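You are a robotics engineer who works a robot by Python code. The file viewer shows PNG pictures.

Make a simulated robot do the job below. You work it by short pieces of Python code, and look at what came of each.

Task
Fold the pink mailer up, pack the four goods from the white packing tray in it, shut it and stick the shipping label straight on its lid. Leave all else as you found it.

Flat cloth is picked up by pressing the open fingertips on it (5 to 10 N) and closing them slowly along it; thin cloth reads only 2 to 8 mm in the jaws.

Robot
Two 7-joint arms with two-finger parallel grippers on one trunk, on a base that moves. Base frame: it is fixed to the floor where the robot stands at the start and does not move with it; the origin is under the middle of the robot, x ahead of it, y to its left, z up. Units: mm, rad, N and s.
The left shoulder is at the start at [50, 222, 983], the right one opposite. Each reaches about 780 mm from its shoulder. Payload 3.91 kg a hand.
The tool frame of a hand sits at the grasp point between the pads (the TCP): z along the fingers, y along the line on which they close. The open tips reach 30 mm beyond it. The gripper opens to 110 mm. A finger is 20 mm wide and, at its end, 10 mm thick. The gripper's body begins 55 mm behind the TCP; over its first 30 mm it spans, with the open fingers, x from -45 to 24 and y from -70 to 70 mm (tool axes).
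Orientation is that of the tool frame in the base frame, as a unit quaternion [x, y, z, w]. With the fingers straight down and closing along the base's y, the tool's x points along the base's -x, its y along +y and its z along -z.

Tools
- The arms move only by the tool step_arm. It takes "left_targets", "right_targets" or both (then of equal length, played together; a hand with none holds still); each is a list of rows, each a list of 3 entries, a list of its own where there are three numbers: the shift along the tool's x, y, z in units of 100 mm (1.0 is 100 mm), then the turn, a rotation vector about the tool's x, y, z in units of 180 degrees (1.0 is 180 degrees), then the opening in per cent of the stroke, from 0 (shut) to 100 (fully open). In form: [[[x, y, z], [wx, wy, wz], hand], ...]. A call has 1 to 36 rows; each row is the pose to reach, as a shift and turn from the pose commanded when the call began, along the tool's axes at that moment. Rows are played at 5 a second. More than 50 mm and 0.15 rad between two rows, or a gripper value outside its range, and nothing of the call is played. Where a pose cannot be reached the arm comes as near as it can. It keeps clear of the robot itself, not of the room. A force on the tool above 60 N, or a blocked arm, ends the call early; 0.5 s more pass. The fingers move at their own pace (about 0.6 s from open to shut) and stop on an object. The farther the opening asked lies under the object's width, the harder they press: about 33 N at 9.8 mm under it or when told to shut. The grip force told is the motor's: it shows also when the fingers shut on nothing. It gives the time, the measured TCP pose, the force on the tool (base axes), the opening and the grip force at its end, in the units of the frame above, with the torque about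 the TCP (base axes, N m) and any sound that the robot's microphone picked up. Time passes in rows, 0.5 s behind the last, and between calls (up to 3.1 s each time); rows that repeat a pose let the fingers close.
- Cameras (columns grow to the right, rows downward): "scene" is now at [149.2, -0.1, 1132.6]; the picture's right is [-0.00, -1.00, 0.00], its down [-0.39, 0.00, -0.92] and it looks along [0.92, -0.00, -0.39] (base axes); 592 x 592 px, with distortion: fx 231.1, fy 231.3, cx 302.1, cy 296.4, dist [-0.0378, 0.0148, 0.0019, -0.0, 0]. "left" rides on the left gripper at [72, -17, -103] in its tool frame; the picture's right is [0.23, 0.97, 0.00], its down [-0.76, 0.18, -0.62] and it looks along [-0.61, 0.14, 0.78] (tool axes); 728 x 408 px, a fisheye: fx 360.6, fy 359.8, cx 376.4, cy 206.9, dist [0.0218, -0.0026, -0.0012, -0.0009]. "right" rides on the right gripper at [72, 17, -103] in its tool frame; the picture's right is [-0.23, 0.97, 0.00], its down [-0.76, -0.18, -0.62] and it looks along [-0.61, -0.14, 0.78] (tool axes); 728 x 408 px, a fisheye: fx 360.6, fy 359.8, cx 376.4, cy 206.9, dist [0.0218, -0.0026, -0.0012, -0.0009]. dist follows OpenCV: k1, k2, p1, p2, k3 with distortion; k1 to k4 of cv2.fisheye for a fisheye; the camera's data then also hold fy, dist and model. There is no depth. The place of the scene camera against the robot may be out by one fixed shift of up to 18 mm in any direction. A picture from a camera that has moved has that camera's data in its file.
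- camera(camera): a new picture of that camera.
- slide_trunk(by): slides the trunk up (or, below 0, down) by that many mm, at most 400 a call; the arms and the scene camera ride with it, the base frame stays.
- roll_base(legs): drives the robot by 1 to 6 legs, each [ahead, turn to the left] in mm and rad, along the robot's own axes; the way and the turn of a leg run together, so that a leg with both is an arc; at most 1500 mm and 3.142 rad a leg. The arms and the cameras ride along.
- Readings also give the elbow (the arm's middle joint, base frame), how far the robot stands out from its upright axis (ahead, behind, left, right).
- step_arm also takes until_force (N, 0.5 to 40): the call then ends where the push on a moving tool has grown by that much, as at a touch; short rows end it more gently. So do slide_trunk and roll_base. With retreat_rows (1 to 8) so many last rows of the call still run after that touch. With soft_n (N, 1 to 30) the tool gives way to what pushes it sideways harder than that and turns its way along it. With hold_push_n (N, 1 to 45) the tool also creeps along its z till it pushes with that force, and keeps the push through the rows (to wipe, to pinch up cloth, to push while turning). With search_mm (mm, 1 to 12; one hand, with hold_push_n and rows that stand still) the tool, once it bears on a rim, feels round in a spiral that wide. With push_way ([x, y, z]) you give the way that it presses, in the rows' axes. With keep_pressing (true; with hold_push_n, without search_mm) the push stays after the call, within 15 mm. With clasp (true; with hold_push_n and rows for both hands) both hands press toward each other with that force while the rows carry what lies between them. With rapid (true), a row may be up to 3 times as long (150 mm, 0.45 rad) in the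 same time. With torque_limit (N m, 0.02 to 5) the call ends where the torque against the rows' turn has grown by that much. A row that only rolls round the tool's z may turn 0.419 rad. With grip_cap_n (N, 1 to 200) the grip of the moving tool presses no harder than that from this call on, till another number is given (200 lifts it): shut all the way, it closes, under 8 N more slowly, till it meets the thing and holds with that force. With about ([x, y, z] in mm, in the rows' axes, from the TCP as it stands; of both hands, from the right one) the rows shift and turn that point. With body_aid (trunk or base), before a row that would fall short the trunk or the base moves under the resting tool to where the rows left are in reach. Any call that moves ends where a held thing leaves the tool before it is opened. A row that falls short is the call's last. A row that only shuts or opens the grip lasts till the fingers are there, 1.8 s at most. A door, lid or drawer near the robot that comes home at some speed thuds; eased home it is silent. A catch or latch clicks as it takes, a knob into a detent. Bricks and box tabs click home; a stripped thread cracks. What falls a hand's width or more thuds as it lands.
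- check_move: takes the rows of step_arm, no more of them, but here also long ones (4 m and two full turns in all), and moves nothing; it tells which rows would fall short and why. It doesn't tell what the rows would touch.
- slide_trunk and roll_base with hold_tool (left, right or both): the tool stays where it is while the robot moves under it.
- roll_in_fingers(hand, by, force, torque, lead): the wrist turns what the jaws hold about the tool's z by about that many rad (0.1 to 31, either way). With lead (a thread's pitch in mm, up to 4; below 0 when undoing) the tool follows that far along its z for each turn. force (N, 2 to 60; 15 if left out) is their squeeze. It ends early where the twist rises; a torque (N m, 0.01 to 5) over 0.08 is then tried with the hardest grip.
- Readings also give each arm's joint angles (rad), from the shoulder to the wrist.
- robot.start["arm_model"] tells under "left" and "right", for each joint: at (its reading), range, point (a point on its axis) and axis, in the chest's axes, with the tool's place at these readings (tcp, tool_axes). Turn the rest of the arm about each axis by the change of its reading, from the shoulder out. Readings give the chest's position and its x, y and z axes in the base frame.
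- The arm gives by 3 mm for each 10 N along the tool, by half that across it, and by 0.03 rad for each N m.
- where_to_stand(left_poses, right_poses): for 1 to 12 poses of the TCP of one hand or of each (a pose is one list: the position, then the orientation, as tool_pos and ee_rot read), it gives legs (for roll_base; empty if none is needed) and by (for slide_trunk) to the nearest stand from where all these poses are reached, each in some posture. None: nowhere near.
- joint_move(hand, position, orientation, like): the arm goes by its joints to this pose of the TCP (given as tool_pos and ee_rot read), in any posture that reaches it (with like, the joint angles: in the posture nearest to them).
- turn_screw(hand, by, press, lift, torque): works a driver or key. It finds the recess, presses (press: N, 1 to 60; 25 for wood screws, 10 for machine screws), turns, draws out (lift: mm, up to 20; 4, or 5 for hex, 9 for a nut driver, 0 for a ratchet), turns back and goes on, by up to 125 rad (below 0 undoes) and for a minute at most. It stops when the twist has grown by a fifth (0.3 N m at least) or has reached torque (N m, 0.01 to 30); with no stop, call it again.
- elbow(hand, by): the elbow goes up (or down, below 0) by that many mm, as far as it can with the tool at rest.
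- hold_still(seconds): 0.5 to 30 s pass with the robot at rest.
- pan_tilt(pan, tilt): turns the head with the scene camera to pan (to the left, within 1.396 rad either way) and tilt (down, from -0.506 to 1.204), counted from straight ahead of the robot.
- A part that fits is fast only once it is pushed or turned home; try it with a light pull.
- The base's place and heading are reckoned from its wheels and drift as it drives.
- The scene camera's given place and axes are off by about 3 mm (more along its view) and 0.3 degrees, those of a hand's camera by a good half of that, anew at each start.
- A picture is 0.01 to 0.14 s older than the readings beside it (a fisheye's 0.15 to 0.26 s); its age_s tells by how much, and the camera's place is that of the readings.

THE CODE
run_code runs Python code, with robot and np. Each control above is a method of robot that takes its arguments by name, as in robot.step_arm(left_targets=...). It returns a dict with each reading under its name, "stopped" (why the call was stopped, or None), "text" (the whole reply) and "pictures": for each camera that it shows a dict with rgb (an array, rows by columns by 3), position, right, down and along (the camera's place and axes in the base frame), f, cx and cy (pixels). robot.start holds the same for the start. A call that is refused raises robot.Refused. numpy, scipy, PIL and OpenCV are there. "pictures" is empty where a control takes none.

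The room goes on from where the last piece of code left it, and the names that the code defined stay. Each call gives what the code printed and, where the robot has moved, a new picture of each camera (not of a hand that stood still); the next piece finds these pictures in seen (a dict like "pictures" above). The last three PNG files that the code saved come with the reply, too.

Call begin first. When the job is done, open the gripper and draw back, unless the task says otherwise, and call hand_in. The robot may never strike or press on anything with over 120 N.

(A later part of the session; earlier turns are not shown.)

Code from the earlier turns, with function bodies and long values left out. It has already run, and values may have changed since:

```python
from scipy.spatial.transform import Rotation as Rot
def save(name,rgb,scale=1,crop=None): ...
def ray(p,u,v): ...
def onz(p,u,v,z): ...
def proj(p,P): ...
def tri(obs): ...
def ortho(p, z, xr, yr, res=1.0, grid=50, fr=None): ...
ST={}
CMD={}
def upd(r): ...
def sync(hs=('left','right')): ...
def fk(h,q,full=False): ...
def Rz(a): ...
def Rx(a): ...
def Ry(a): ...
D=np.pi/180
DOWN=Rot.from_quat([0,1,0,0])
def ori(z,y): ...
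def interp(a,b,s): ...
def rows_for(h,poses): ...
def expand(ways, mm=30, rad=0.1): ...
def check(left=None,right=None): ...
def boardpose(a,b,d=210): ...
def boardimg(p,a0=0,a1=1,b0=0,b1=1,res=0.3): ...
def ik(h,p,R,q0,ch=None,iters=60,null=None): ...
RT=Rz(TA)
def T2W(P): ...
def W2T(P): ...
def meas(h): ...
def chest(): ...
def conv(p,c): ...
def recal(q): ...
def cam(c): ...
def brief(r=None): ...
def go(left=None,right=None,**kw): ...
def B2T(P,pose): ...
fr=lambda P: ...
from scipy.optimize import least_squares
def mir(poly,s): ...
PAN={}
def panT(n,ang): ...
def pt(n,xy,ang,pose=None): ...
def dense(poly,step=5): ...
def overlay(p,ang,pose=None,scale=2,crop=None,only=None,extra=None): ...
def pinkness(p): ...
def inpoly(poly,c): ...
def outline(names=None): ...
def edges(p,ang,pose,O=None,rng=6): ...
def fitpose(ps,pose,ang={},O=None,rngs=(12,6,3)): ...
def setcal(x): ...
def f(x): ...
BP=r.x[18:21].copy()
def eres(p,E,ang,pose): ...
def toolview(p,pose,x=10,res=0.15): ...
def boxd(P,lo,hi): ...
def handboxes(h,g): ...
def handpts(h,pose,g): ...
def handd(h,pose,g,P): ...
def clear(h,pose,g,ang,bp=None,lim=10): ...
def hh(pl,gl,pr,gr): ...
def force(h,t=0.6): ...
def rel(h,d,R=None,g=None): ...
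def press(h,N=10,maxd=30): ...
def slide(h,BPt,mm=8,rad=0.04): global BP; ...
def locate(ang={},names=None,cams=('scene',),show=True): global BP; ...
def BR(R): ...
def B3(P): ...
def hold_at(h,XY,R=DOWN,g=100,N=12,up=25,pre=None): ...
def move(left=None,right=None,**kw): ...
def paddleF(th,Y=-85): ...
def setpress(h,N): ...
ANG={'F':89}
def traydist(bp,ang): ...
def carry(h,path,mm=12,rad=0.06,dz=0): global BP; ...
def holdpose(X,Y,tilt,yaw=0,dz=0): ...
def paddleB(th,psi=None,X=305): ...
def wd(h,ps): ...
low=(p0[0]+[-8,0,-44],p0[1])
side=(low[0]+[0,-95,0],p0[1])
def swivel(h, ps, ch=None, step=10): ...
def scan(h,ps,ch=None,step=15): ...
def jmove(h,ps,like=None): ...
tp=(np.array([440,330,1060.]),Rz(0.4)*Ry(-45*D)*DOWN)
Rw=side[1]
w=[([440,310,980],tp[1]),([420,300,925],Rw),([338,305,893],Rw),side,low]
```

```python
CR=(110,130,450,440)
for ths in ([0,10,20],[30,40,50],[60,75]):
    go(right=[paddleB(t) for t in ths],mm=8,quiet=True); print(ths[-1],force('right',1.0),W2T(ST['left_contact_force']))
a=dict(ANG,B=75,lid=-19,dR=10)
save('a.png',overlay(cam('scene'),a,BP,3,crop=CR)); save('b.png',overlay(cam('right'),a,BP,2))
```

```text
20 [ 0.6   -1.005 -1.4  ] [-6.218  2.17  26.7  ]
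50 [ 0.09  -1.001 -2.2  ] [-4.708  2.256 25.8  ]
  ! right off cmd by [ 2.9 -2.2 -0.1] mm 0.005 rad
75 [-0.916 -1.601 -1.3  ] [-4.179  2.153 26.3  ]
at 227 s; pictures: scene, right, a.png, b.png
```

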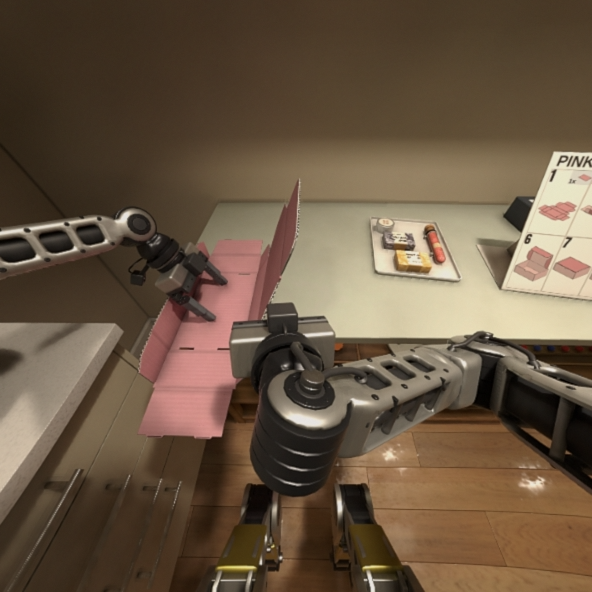

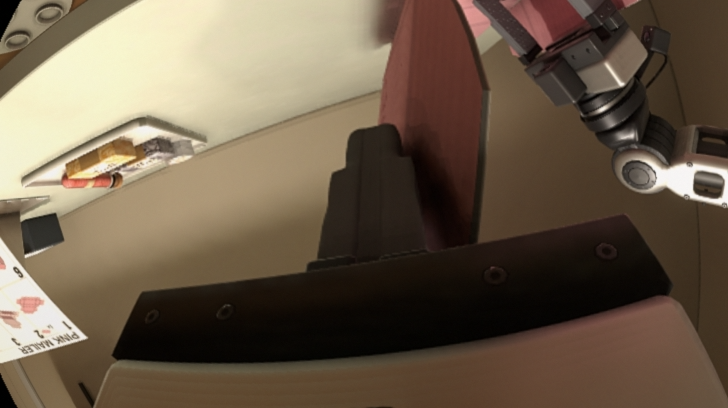

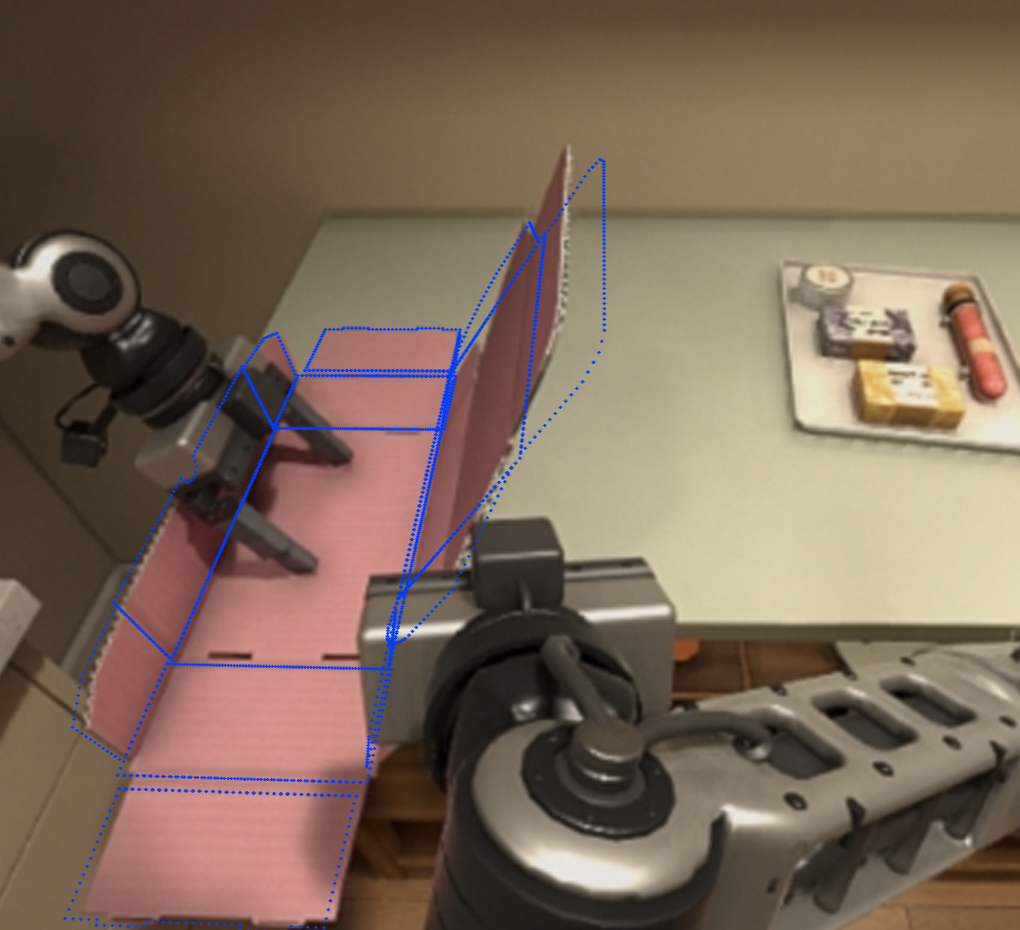

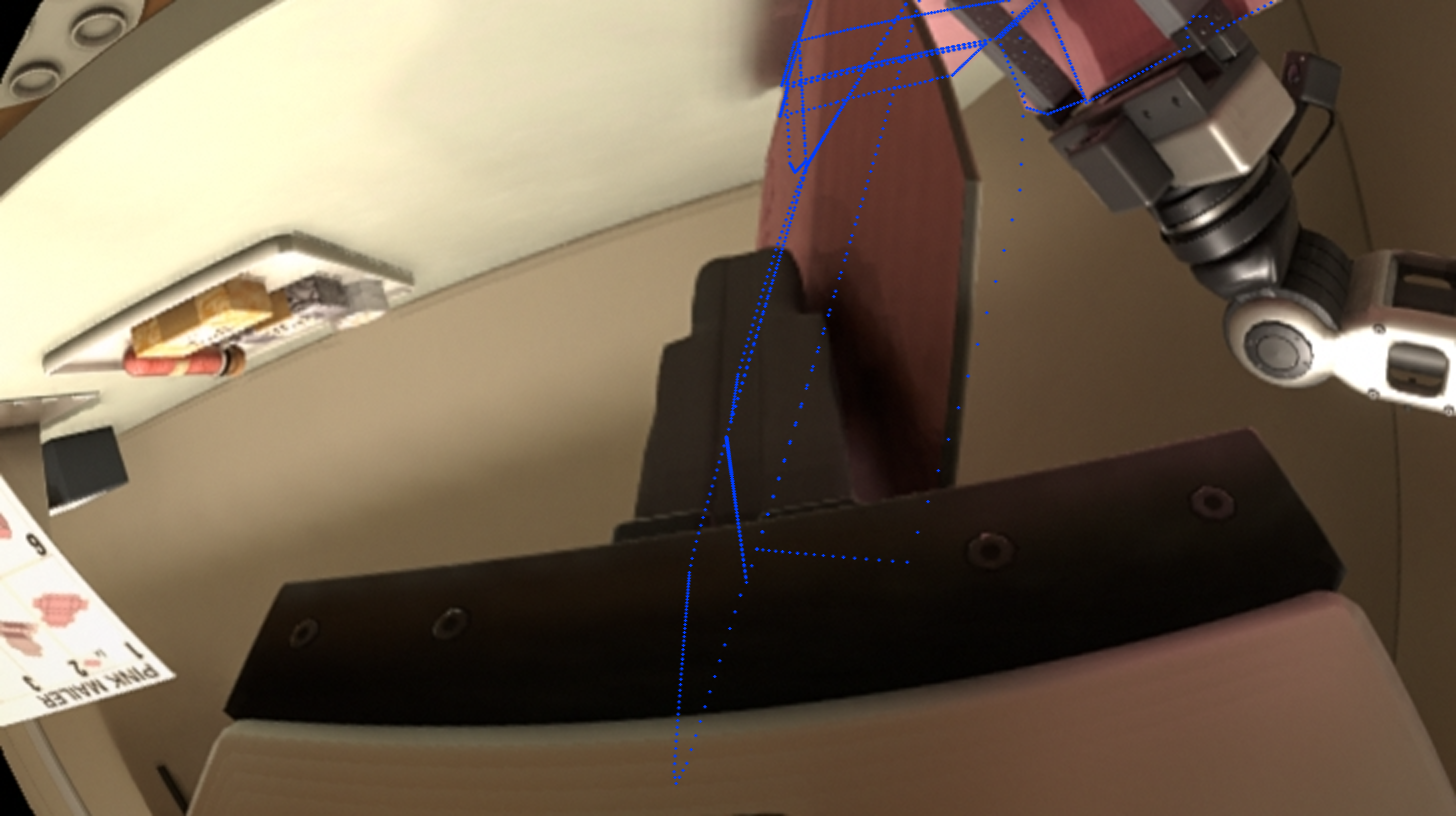

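```python
print(clear('left',meas('left'),90,dict(ANG,B=122,lid=-10),lim=25))
for ths in ([85,100],[111,122]):
    go(right=[paddleB(t,-11) for t in ths],mm=7,quiet=True); print(ths[-1],force('right',1.5),W2T(ST['left_contact_force']))
a=dict(ANG,B=122,lid=-11,dR=0)
save('a.png',overlay(cam('scene'),a,BP,3,crop=CR))
go(right=[paddleB(t,-11) for t in (110,95,80)],mm=7,quiet=True); print(force('right',1.5))
a=dict(ANG,B=88,lid=0,dR=0)
save('b.png',overlay(cam('scene'),a,BP,3,crop=CR)); save('c.png',overlay(cam('right'),a,BP,2))
```

```text
['base/tip-:1', 'F/body:13', 'lid/body:18', 'table:3']
  ! right off cmd by [ 5.1 -1.3  0.3] mm 0.012 rad
100 [-0.322 -0.978 -0.5  ] [-4.791  1.629 25.8  ]
122 [ 0.263 -1.375  0.4  ] [-4.969  1.493 26.   ]
[-1.039  0.107  0.7  ]
at 241 s; pictures: scene, right, a.png, b.png, c.png
```

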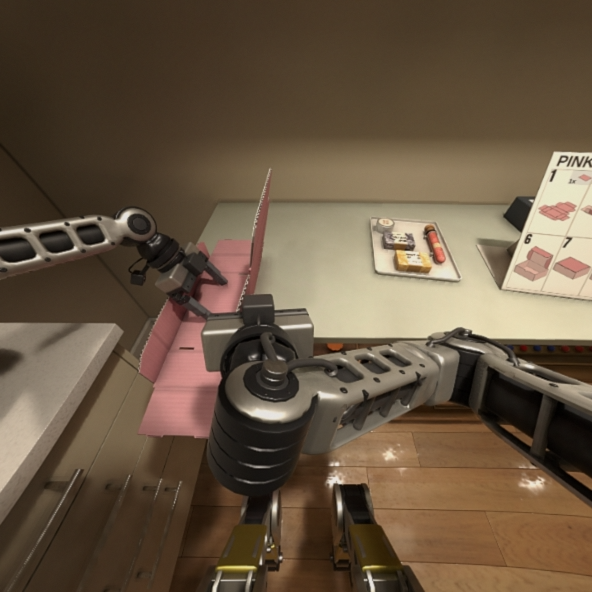

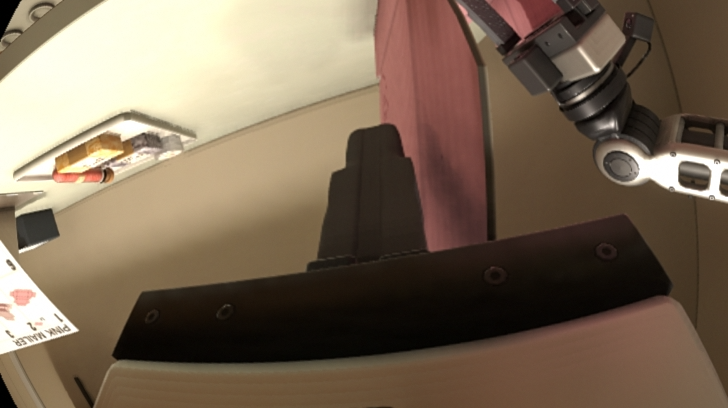

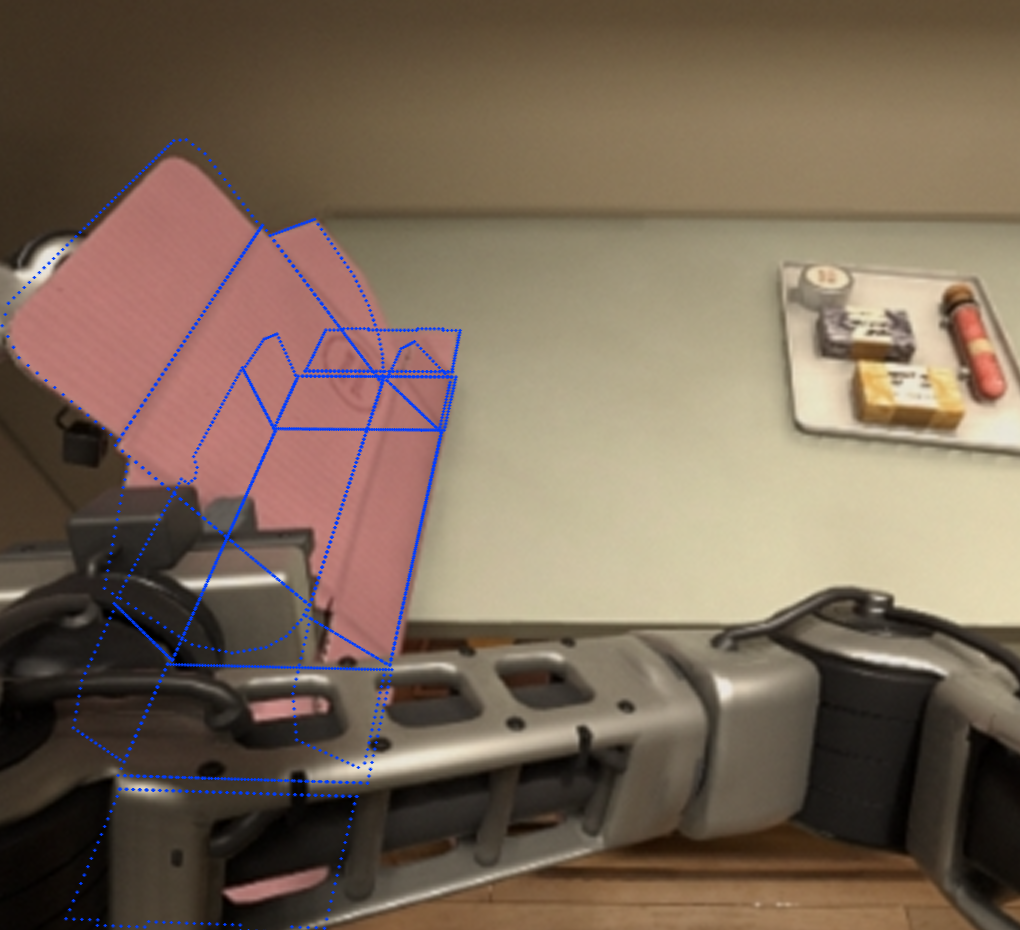

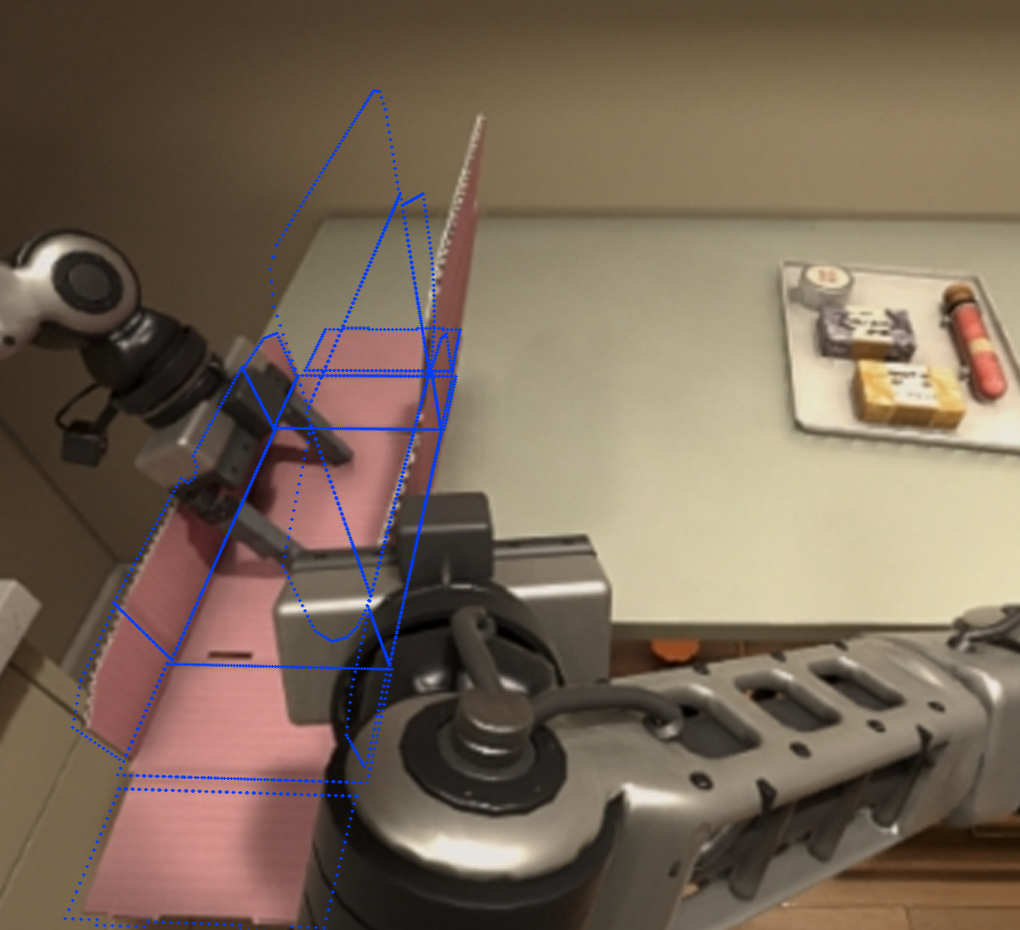

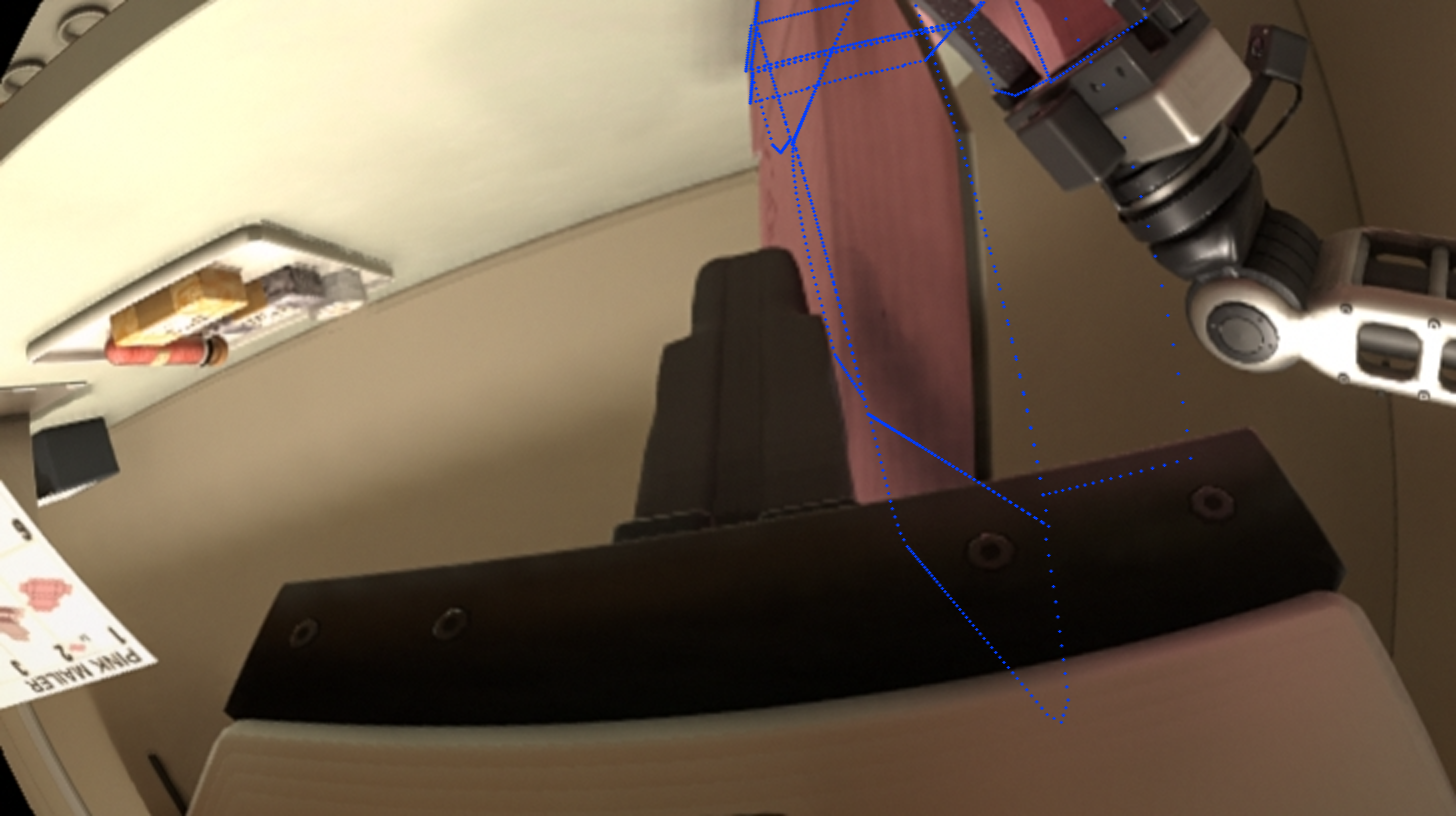

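```python
go(right=[paddleB(62,-11)],mm=8,quiet=True); print(force('right',1.5))
Sx=cam('scene'); Rx_=cam('right')
def sheet(p,a,crop=None,scale=3,only=None):
    return overlay(p,a,BP,scale,crop,only)
a=dict(ANG,B=78,lid=-3)
save('a.png',sheet(Sx,a,(130,130,330,440),5,['B','lid','tuck','dL','eBL','eBR','F','eFL','eFR'])); save('b.png',overlay(Rx_,a,BP,2,only=['B','lid','tuck','dL','dR','eBL','eBR']))
```

```text
! right off cmd by [ 3.  -1.2  0.7] mm 0.006 rad
[-0.196 -0.038 -0.4  ]
at 244 s; pictures: scene, right, a.png, b.png
```

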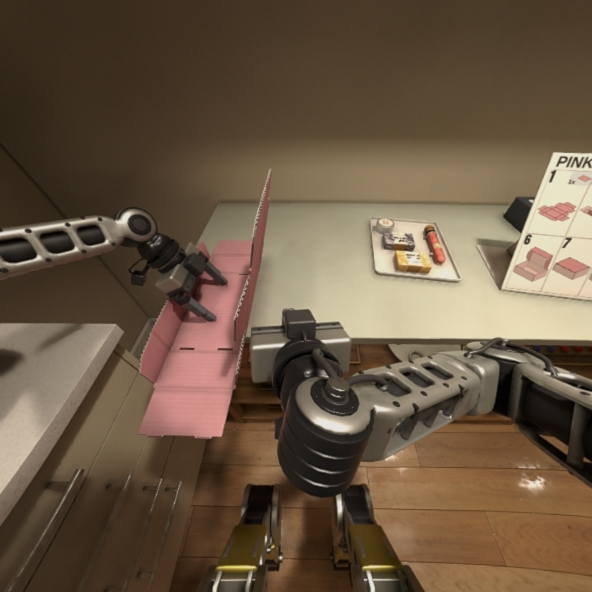

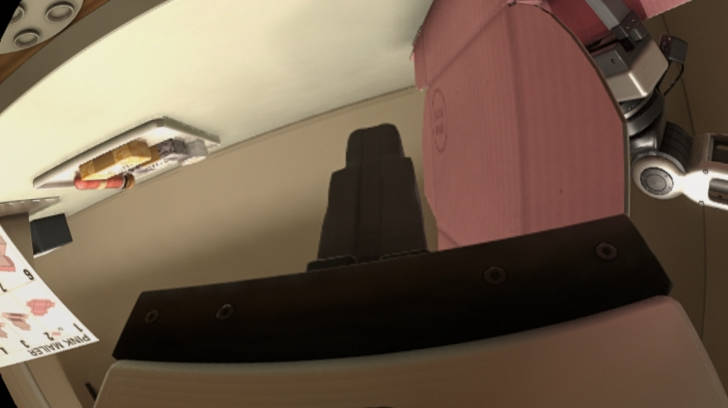

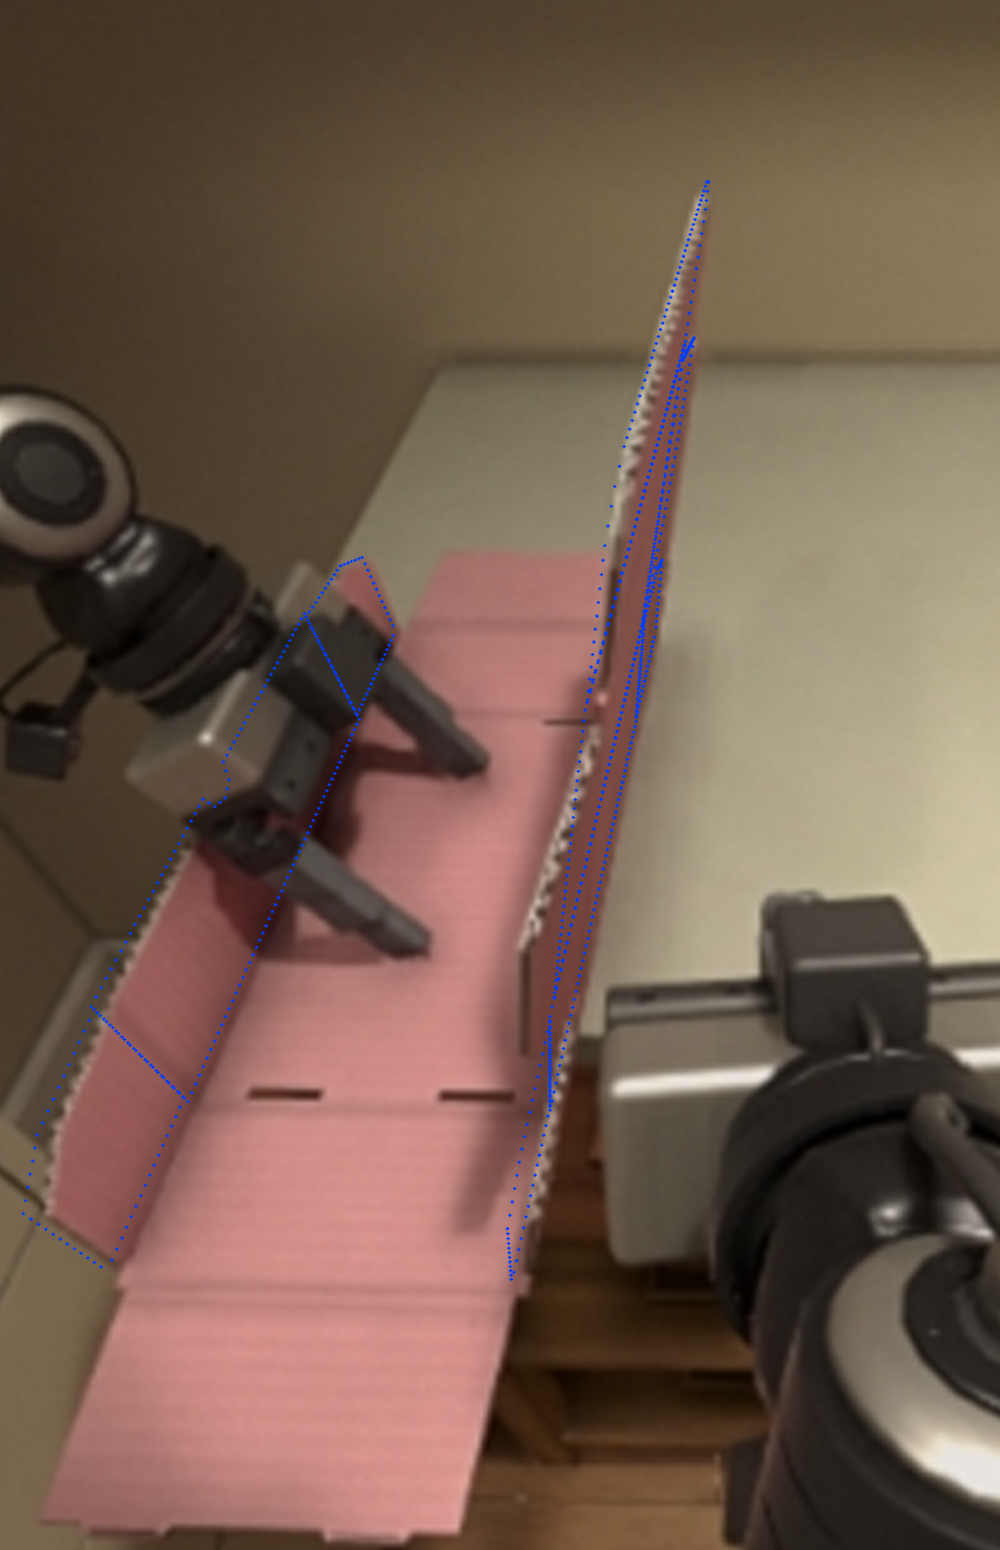

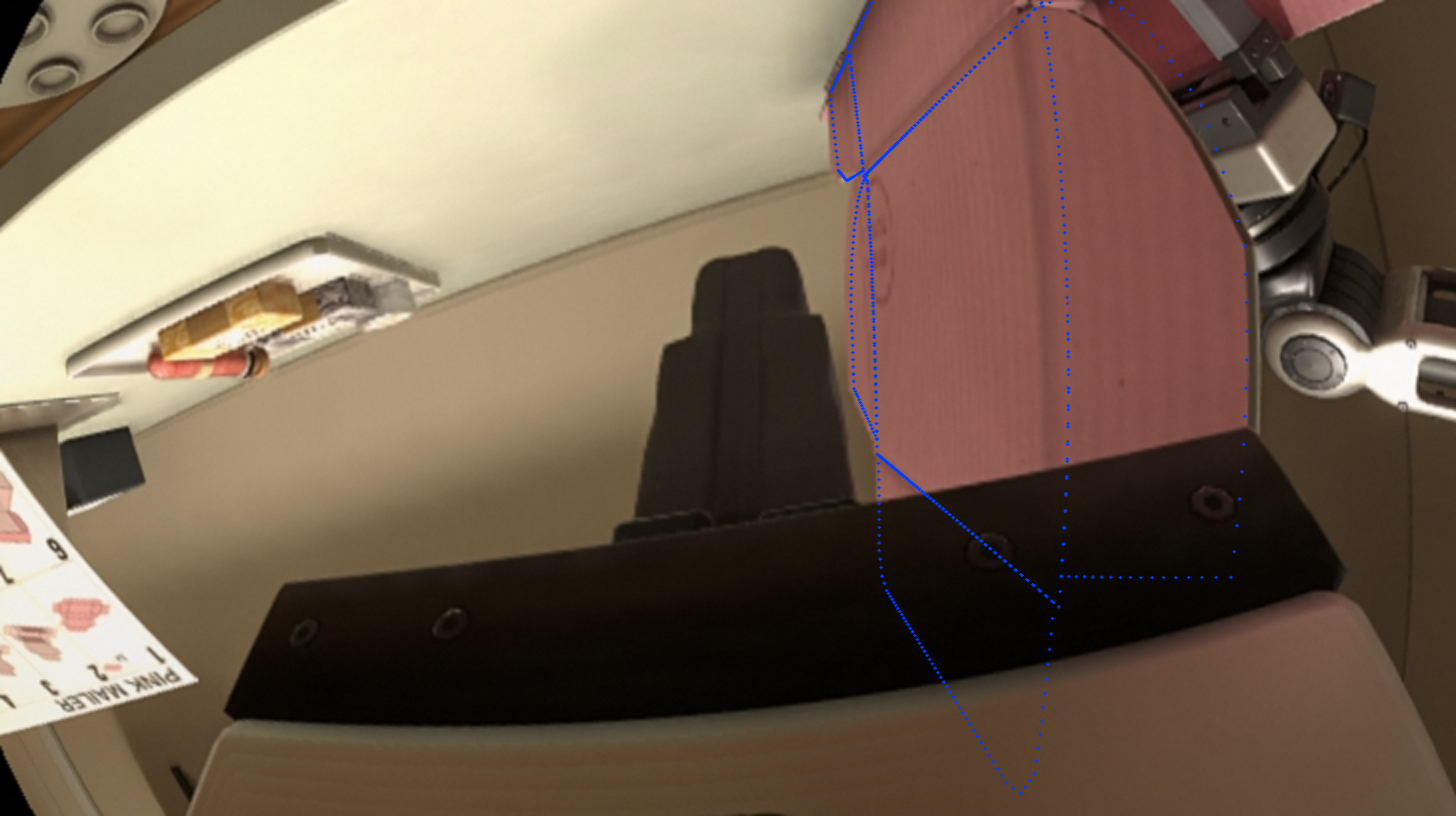

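```python
def handboxes(h,g):
    w=g*0.55; s=-1 if h=='left' else 1
    return {'tip+':([-10,w,0],[10,w+10,30]),'tip-':([-10,-w-10,0],[10,-w,30]),'f+':([-10,w,-55],[10,w+14,0]),'f-':([-10,-w-14,-55],[10,-w,0]),
     'body':([-26,-70,-110],[26,70,-55]),'bump':([-47,-20,-100],[-24,20,-55]),'wrist':([-43,-43,-232],[43,43,-110]),'cam':([55,s*19-22,-135],[102,s*19+22,-90]),'brk':([24,s*10-15,-150],[70,s*10+15,-110])}
for b,l in((117,-4),(124,-4),(128,-4),(128,-10),(132,-10)):
    print(b,l,clear('left',meas('left'),90,dict(ANG,B=b,lid=l),lim=25))
for X,t in((66,33),(60,30),(70,36),(75,40)):
    hp=holdpose(X,15,t); print(X,t,clear('left',hp,90,dict(ANG,B=128,lid=-4),lim=25))
for X in (305,280,255):
    ps=paddleB(130,-8,X); print(X,ps[0],wd('right',ps),clear('right',ps,0,dict(ANG,B=130,lid=-8),lim=15),hh(meas('left'),90,ps,0).round(),check(right=[paddleB(90,-8,X),ps]))
```

```text
117 -4 ['base/tip-:2', 'F/body:13', 'lid/bump:22', 'table:3']
124 -4 ['base/tip-:2', 'F/body:13', 'lid/bump:5', 'tuck/wrist:4', 'table:3']
128 -4 ['base/tip-:2', 'F/body:13', 'lid/wrist:-8', 'tuck/wrist:-16', 'dL/body:23', 'table:3']
128 -10 ['base/tip-:2', 'F/body:13', 'lid/bump:3', 'tuck/wrist:6', 'table:3']
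132 -10 ['base/tip-:2', 'F/body:13', 'lid/wrist:-8', 'tuck/wrist:-13', 'dL/body:22', 'table:3']
66 33 ['base/tip+:1', 'F/body:3', 'lid/bump:5', 'tuck/wrist:7', 'table:2']
60 30 ['base/tip+:1', 'F/body:3', 'lid/bump:4', 'tuck/wrist:0', 'table:2']
70 36 ['base/tip-:2', 'F/body:1', 'lid/bump:7', 'tuck/wrist:14', 'table:2']
75 40 ['base/tip-:1', 'F/body:-2', 'lid/bump:9', 'tuck/wrist:22', 'table:2']
305 [ 332.864  638.74  1010.569] (array([ 171.,  602., 1102.]), 422) ['lid/tip+:9', 'dR/tip+:4'] 57.0 True
280 [332.763 625.493 989.368] (array([ 170.,  589., 1081.]), 415) ['lid/tip+:9', 'dR/tip+:4'] 58.0 True
255 [332.663 612.245 968.167] (array([ 170.,  575., 1060.]), 408) ['lid/tip+:9', 'dR/tip+:4'] 59.0 True
at 244 s; pictures: scene
```

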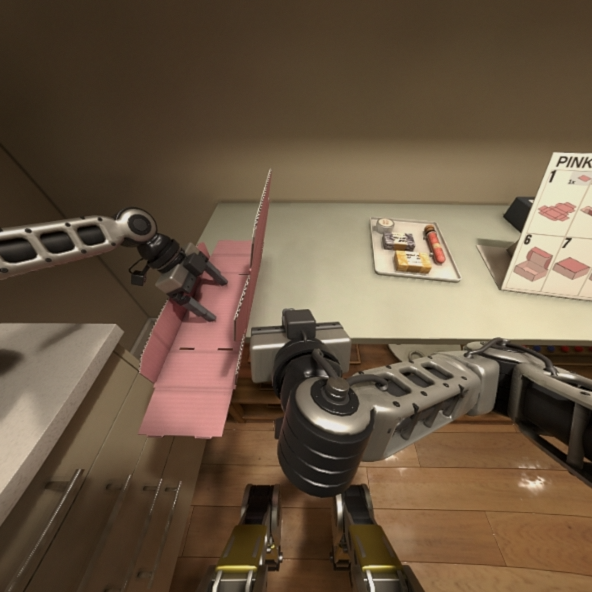

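```python
def rot_about(ps,c_tool,Rw):
    C=ps[0]+ps[1].apply(c_tool); R=Rw*ps[1]; return C-R.apply(c_tool),R
ax=BR(Rot.identity()).apply([0,1,0])
go(left=[rot_about(CMD['left'],[8,0,30],Rot.from_rotvec(-6.5*D*ax))],rad=0.03,quiet=True); print(force('left'),clear('left',meas('left'),90,dict(ANG,B=128,lid=-4),lim=25))
go(right=[paddleB(t,-8,280) for t in (75,90,105,120)],mm=8,quiet=True)
go(right=[paddleB(131,-8,280)],mm=5,quiet=True); print(force('right',2),W2T(ST['left_contact_force']))
save('a.png',overlay(cam('scene'),dict(ANG,B=128,lid=-4),BP,3,crop=(60,130,400,440)))
go(right=[paddleB(t,-8,280) for t in (120,105,90,72)],mm=7,quiet=True); print(force('right',1.5))
a=dict(ANG,B=86,lid=-1)
save('b.png',sheet(cam('scene'),a,(130,130,330,440),4,['B','lid','tuck','dL','eBL','eBR','F','eFL','eFR'])); save('c.png',overlay(cam('right'),a,BP,2,only=['B','lid','tuck','dL','dR','eBL','eBR']))
```

```text
! left off cmd by [ 1.6 -0.4 14.4] mm 0.016 rad
[-4.211  0.722 27.1  ] ['base/tip-:2', 'F/body:2', 'lid/bump:7', 'tuck/wrist:11', 'table:4']
[-1.969 -0.886 -0.3  ] [-4.16   2.055 25.9  ]
[-0.215  0.061 -0.2  ]
at 260 s; pictures: scene, right, left, a.png, b.png, c.png
```

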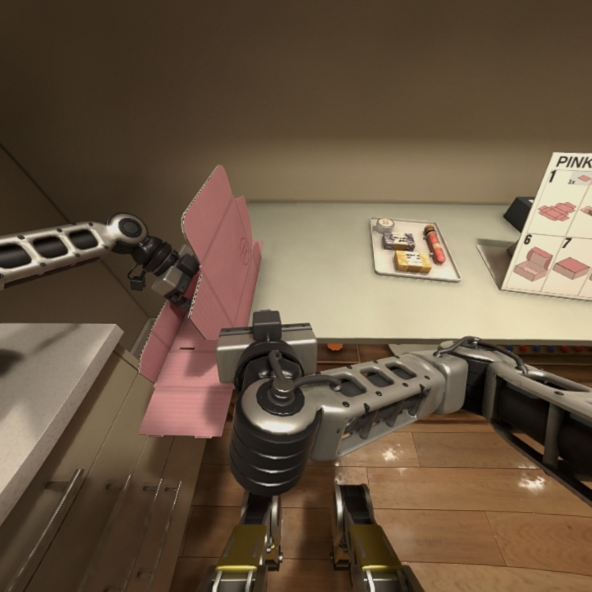

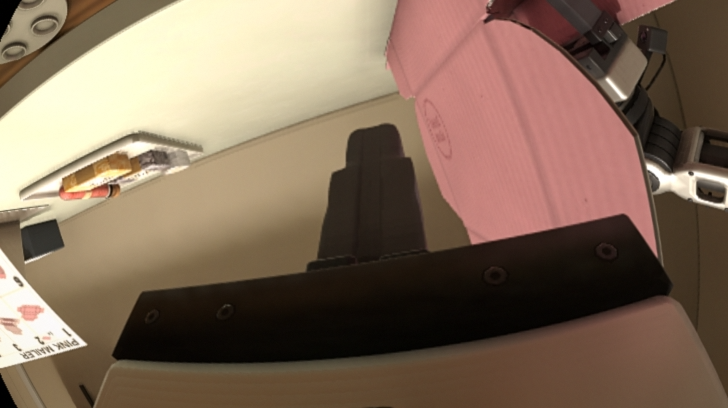

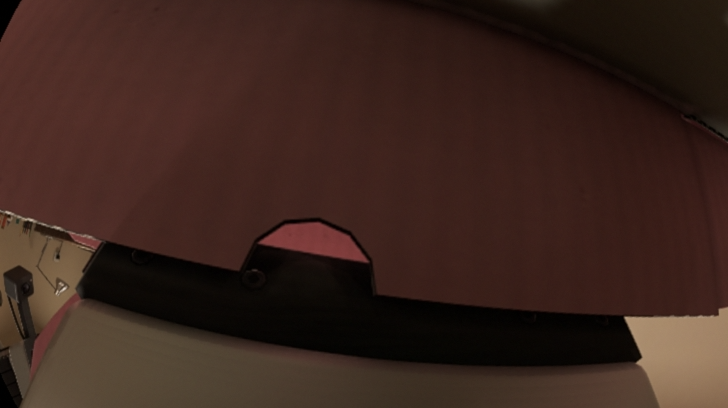

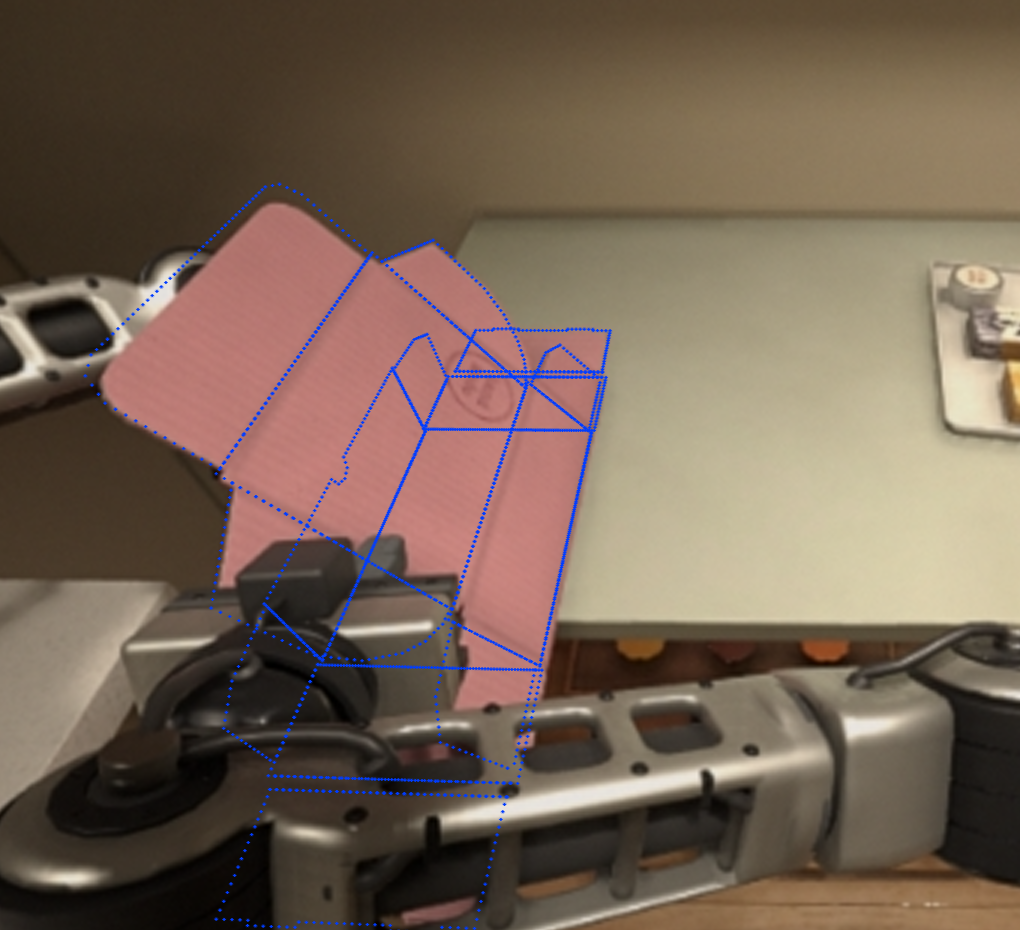

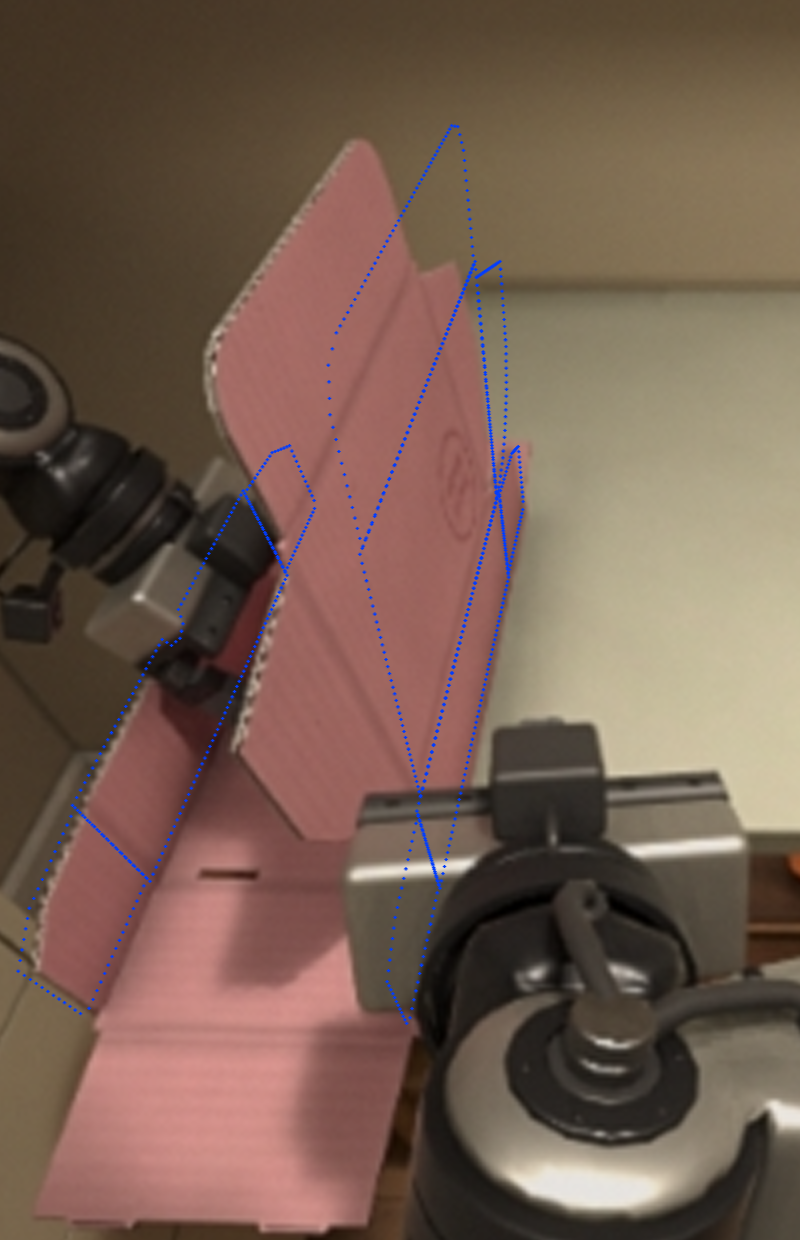

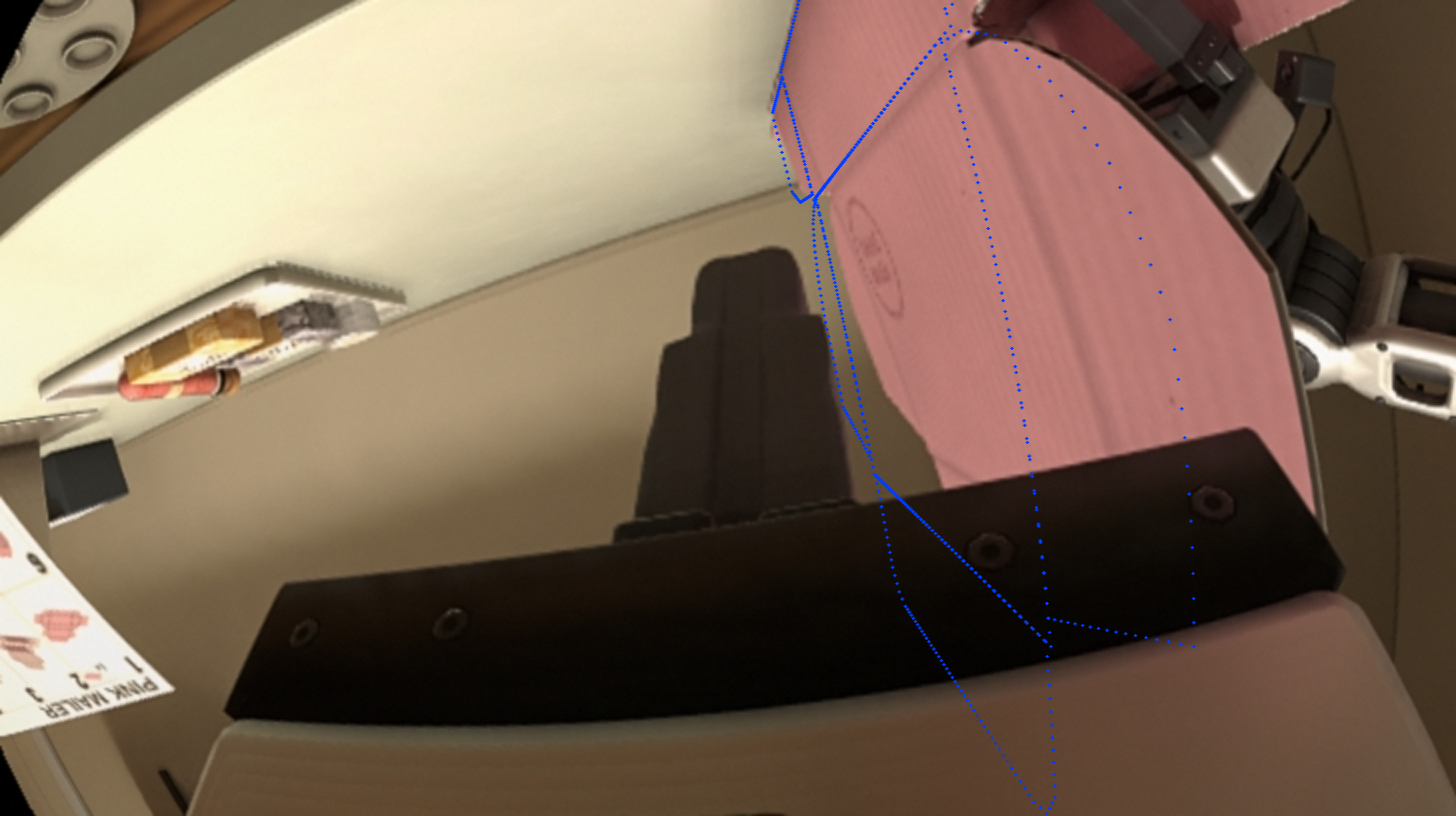

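```python
def fitang(obs,keys,ang,pose=False):
    # obs: (picture, panel, xyz on panel, (u,v))
    def f(x):
        a=dict(ang); a.update(zip(keys,x)); bp=x[len(keys):] if pose else BP
        return np.concatenate([proj(p,pt(n,np.array(c,float),a,bp))[0]-uv for p,n,c,uv in obs])
    x0=np.r_[[ang.get(k,0) for k in keys],BP if pose else []]
    r=least_squares(f,x0); print(dict(zip(keys,r.x.round(1))),r.x[len(keys):],'res',r.fun.round(1)); return r.x
def px(u,v,scale,crop=(0,0)): return np.array([(u+0.5)/scale-0.5+crop[0],(v+0.5)/scale-0.5+crop[1]])
Sx=cam('scene'); Rx_=cam('right'); c=(130,130)
fitang([(Sx,'lid',(364,103,-2),px(413,265,4,c)),(Sx,'lid',(364,-104,-2),px(283,545,4,c)),(Rx_,'B',(219.6,-105,-2),px(970,42,2)),(Rx_,'B',(219.6,105,-2),px(830,195,2)),(Sx,'dR',(335,-166,-1),px(238,750,4,c)),(Rx_,'dR',(284,-166,-1),px(1272,272,2))],['B','lid','dR'],dict(ANG,B=90))
PAN['tuck']=PAN['tuck'][:3]+([(364,102),(411,102),(421,96),(425,85),(425,-85),(421,-96),(411,-102),(364,-102)],)
```

```text
{'B': np.float64(93.2), 'lid': np.float64(-0.3), 'dR': np.float64(5.2)} [] res [ 1.3 -0.7 -0.9  1.4 -0.8 -4.4 -0.7 -0.7 -1.4  1.4  1.8  5.1]
at 260 s; pictures: none, as the robot has not moved
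```

```python
ANG.update(B=93,lid=0,dR=5)
sync(['right']); Rw=CMD['right'][1]
go(right=[([340,410,950],Rw),([430,340,960],Rw),([450,250,1010],Ry(-25*D)*DOWN),([420,120,1080],DOWN)],quiet=True)
go(left=[(meas('left')[0]+[0,0,6],CMD['left'][1])],mm=5,quiet=True); sync()
go(left=rel('left',[0,12,60])+[(B3([-3,20,150]),BR(DOWN),40)],quiet=True)
Rg=Rz(-90*D)*BR(DOWN)
go(left=[(B3([-3,20,135]),Rg,30)]); sync()
locate(ANG,['oL','iL','oR','iR','sL','sR'],show=False)
save('a.png',overlay(cam('scene'),ANG,BP,3,crop=(80,130,420,460))); save('b.png',overlay(cam('left'),ANG,BP,2))
```

```text
! right off cmd by [ 2.7 -0.3 -1.6] mm 0.010 rad
t=271.7 stopped=None
  l p=[487.5, 717.5, 995.3] F=[0.2, -0.6, -0.3] T=[0.01, -0.01, 0.01] w=33.7 gf=0.1 q=[1.66, 0.89, -1.7, 1.55, 1.63, -1.52, -2.52]
  r p=[425.2, 121.6, 1076.9] F=[0.3, -1.0, 0.8] T=[-0.01, 0.02, 0.0] w=0.0 gf=23.7 q=[1.46, 1.09, -1.14, 1.82, 1.6, -1.91, 0.74]
pose (array([469.089, 711.645,  -1.566]), 23, 0.30211577075051516)
at 272 s; pictures: scene, right, left, a.png, b.png
```

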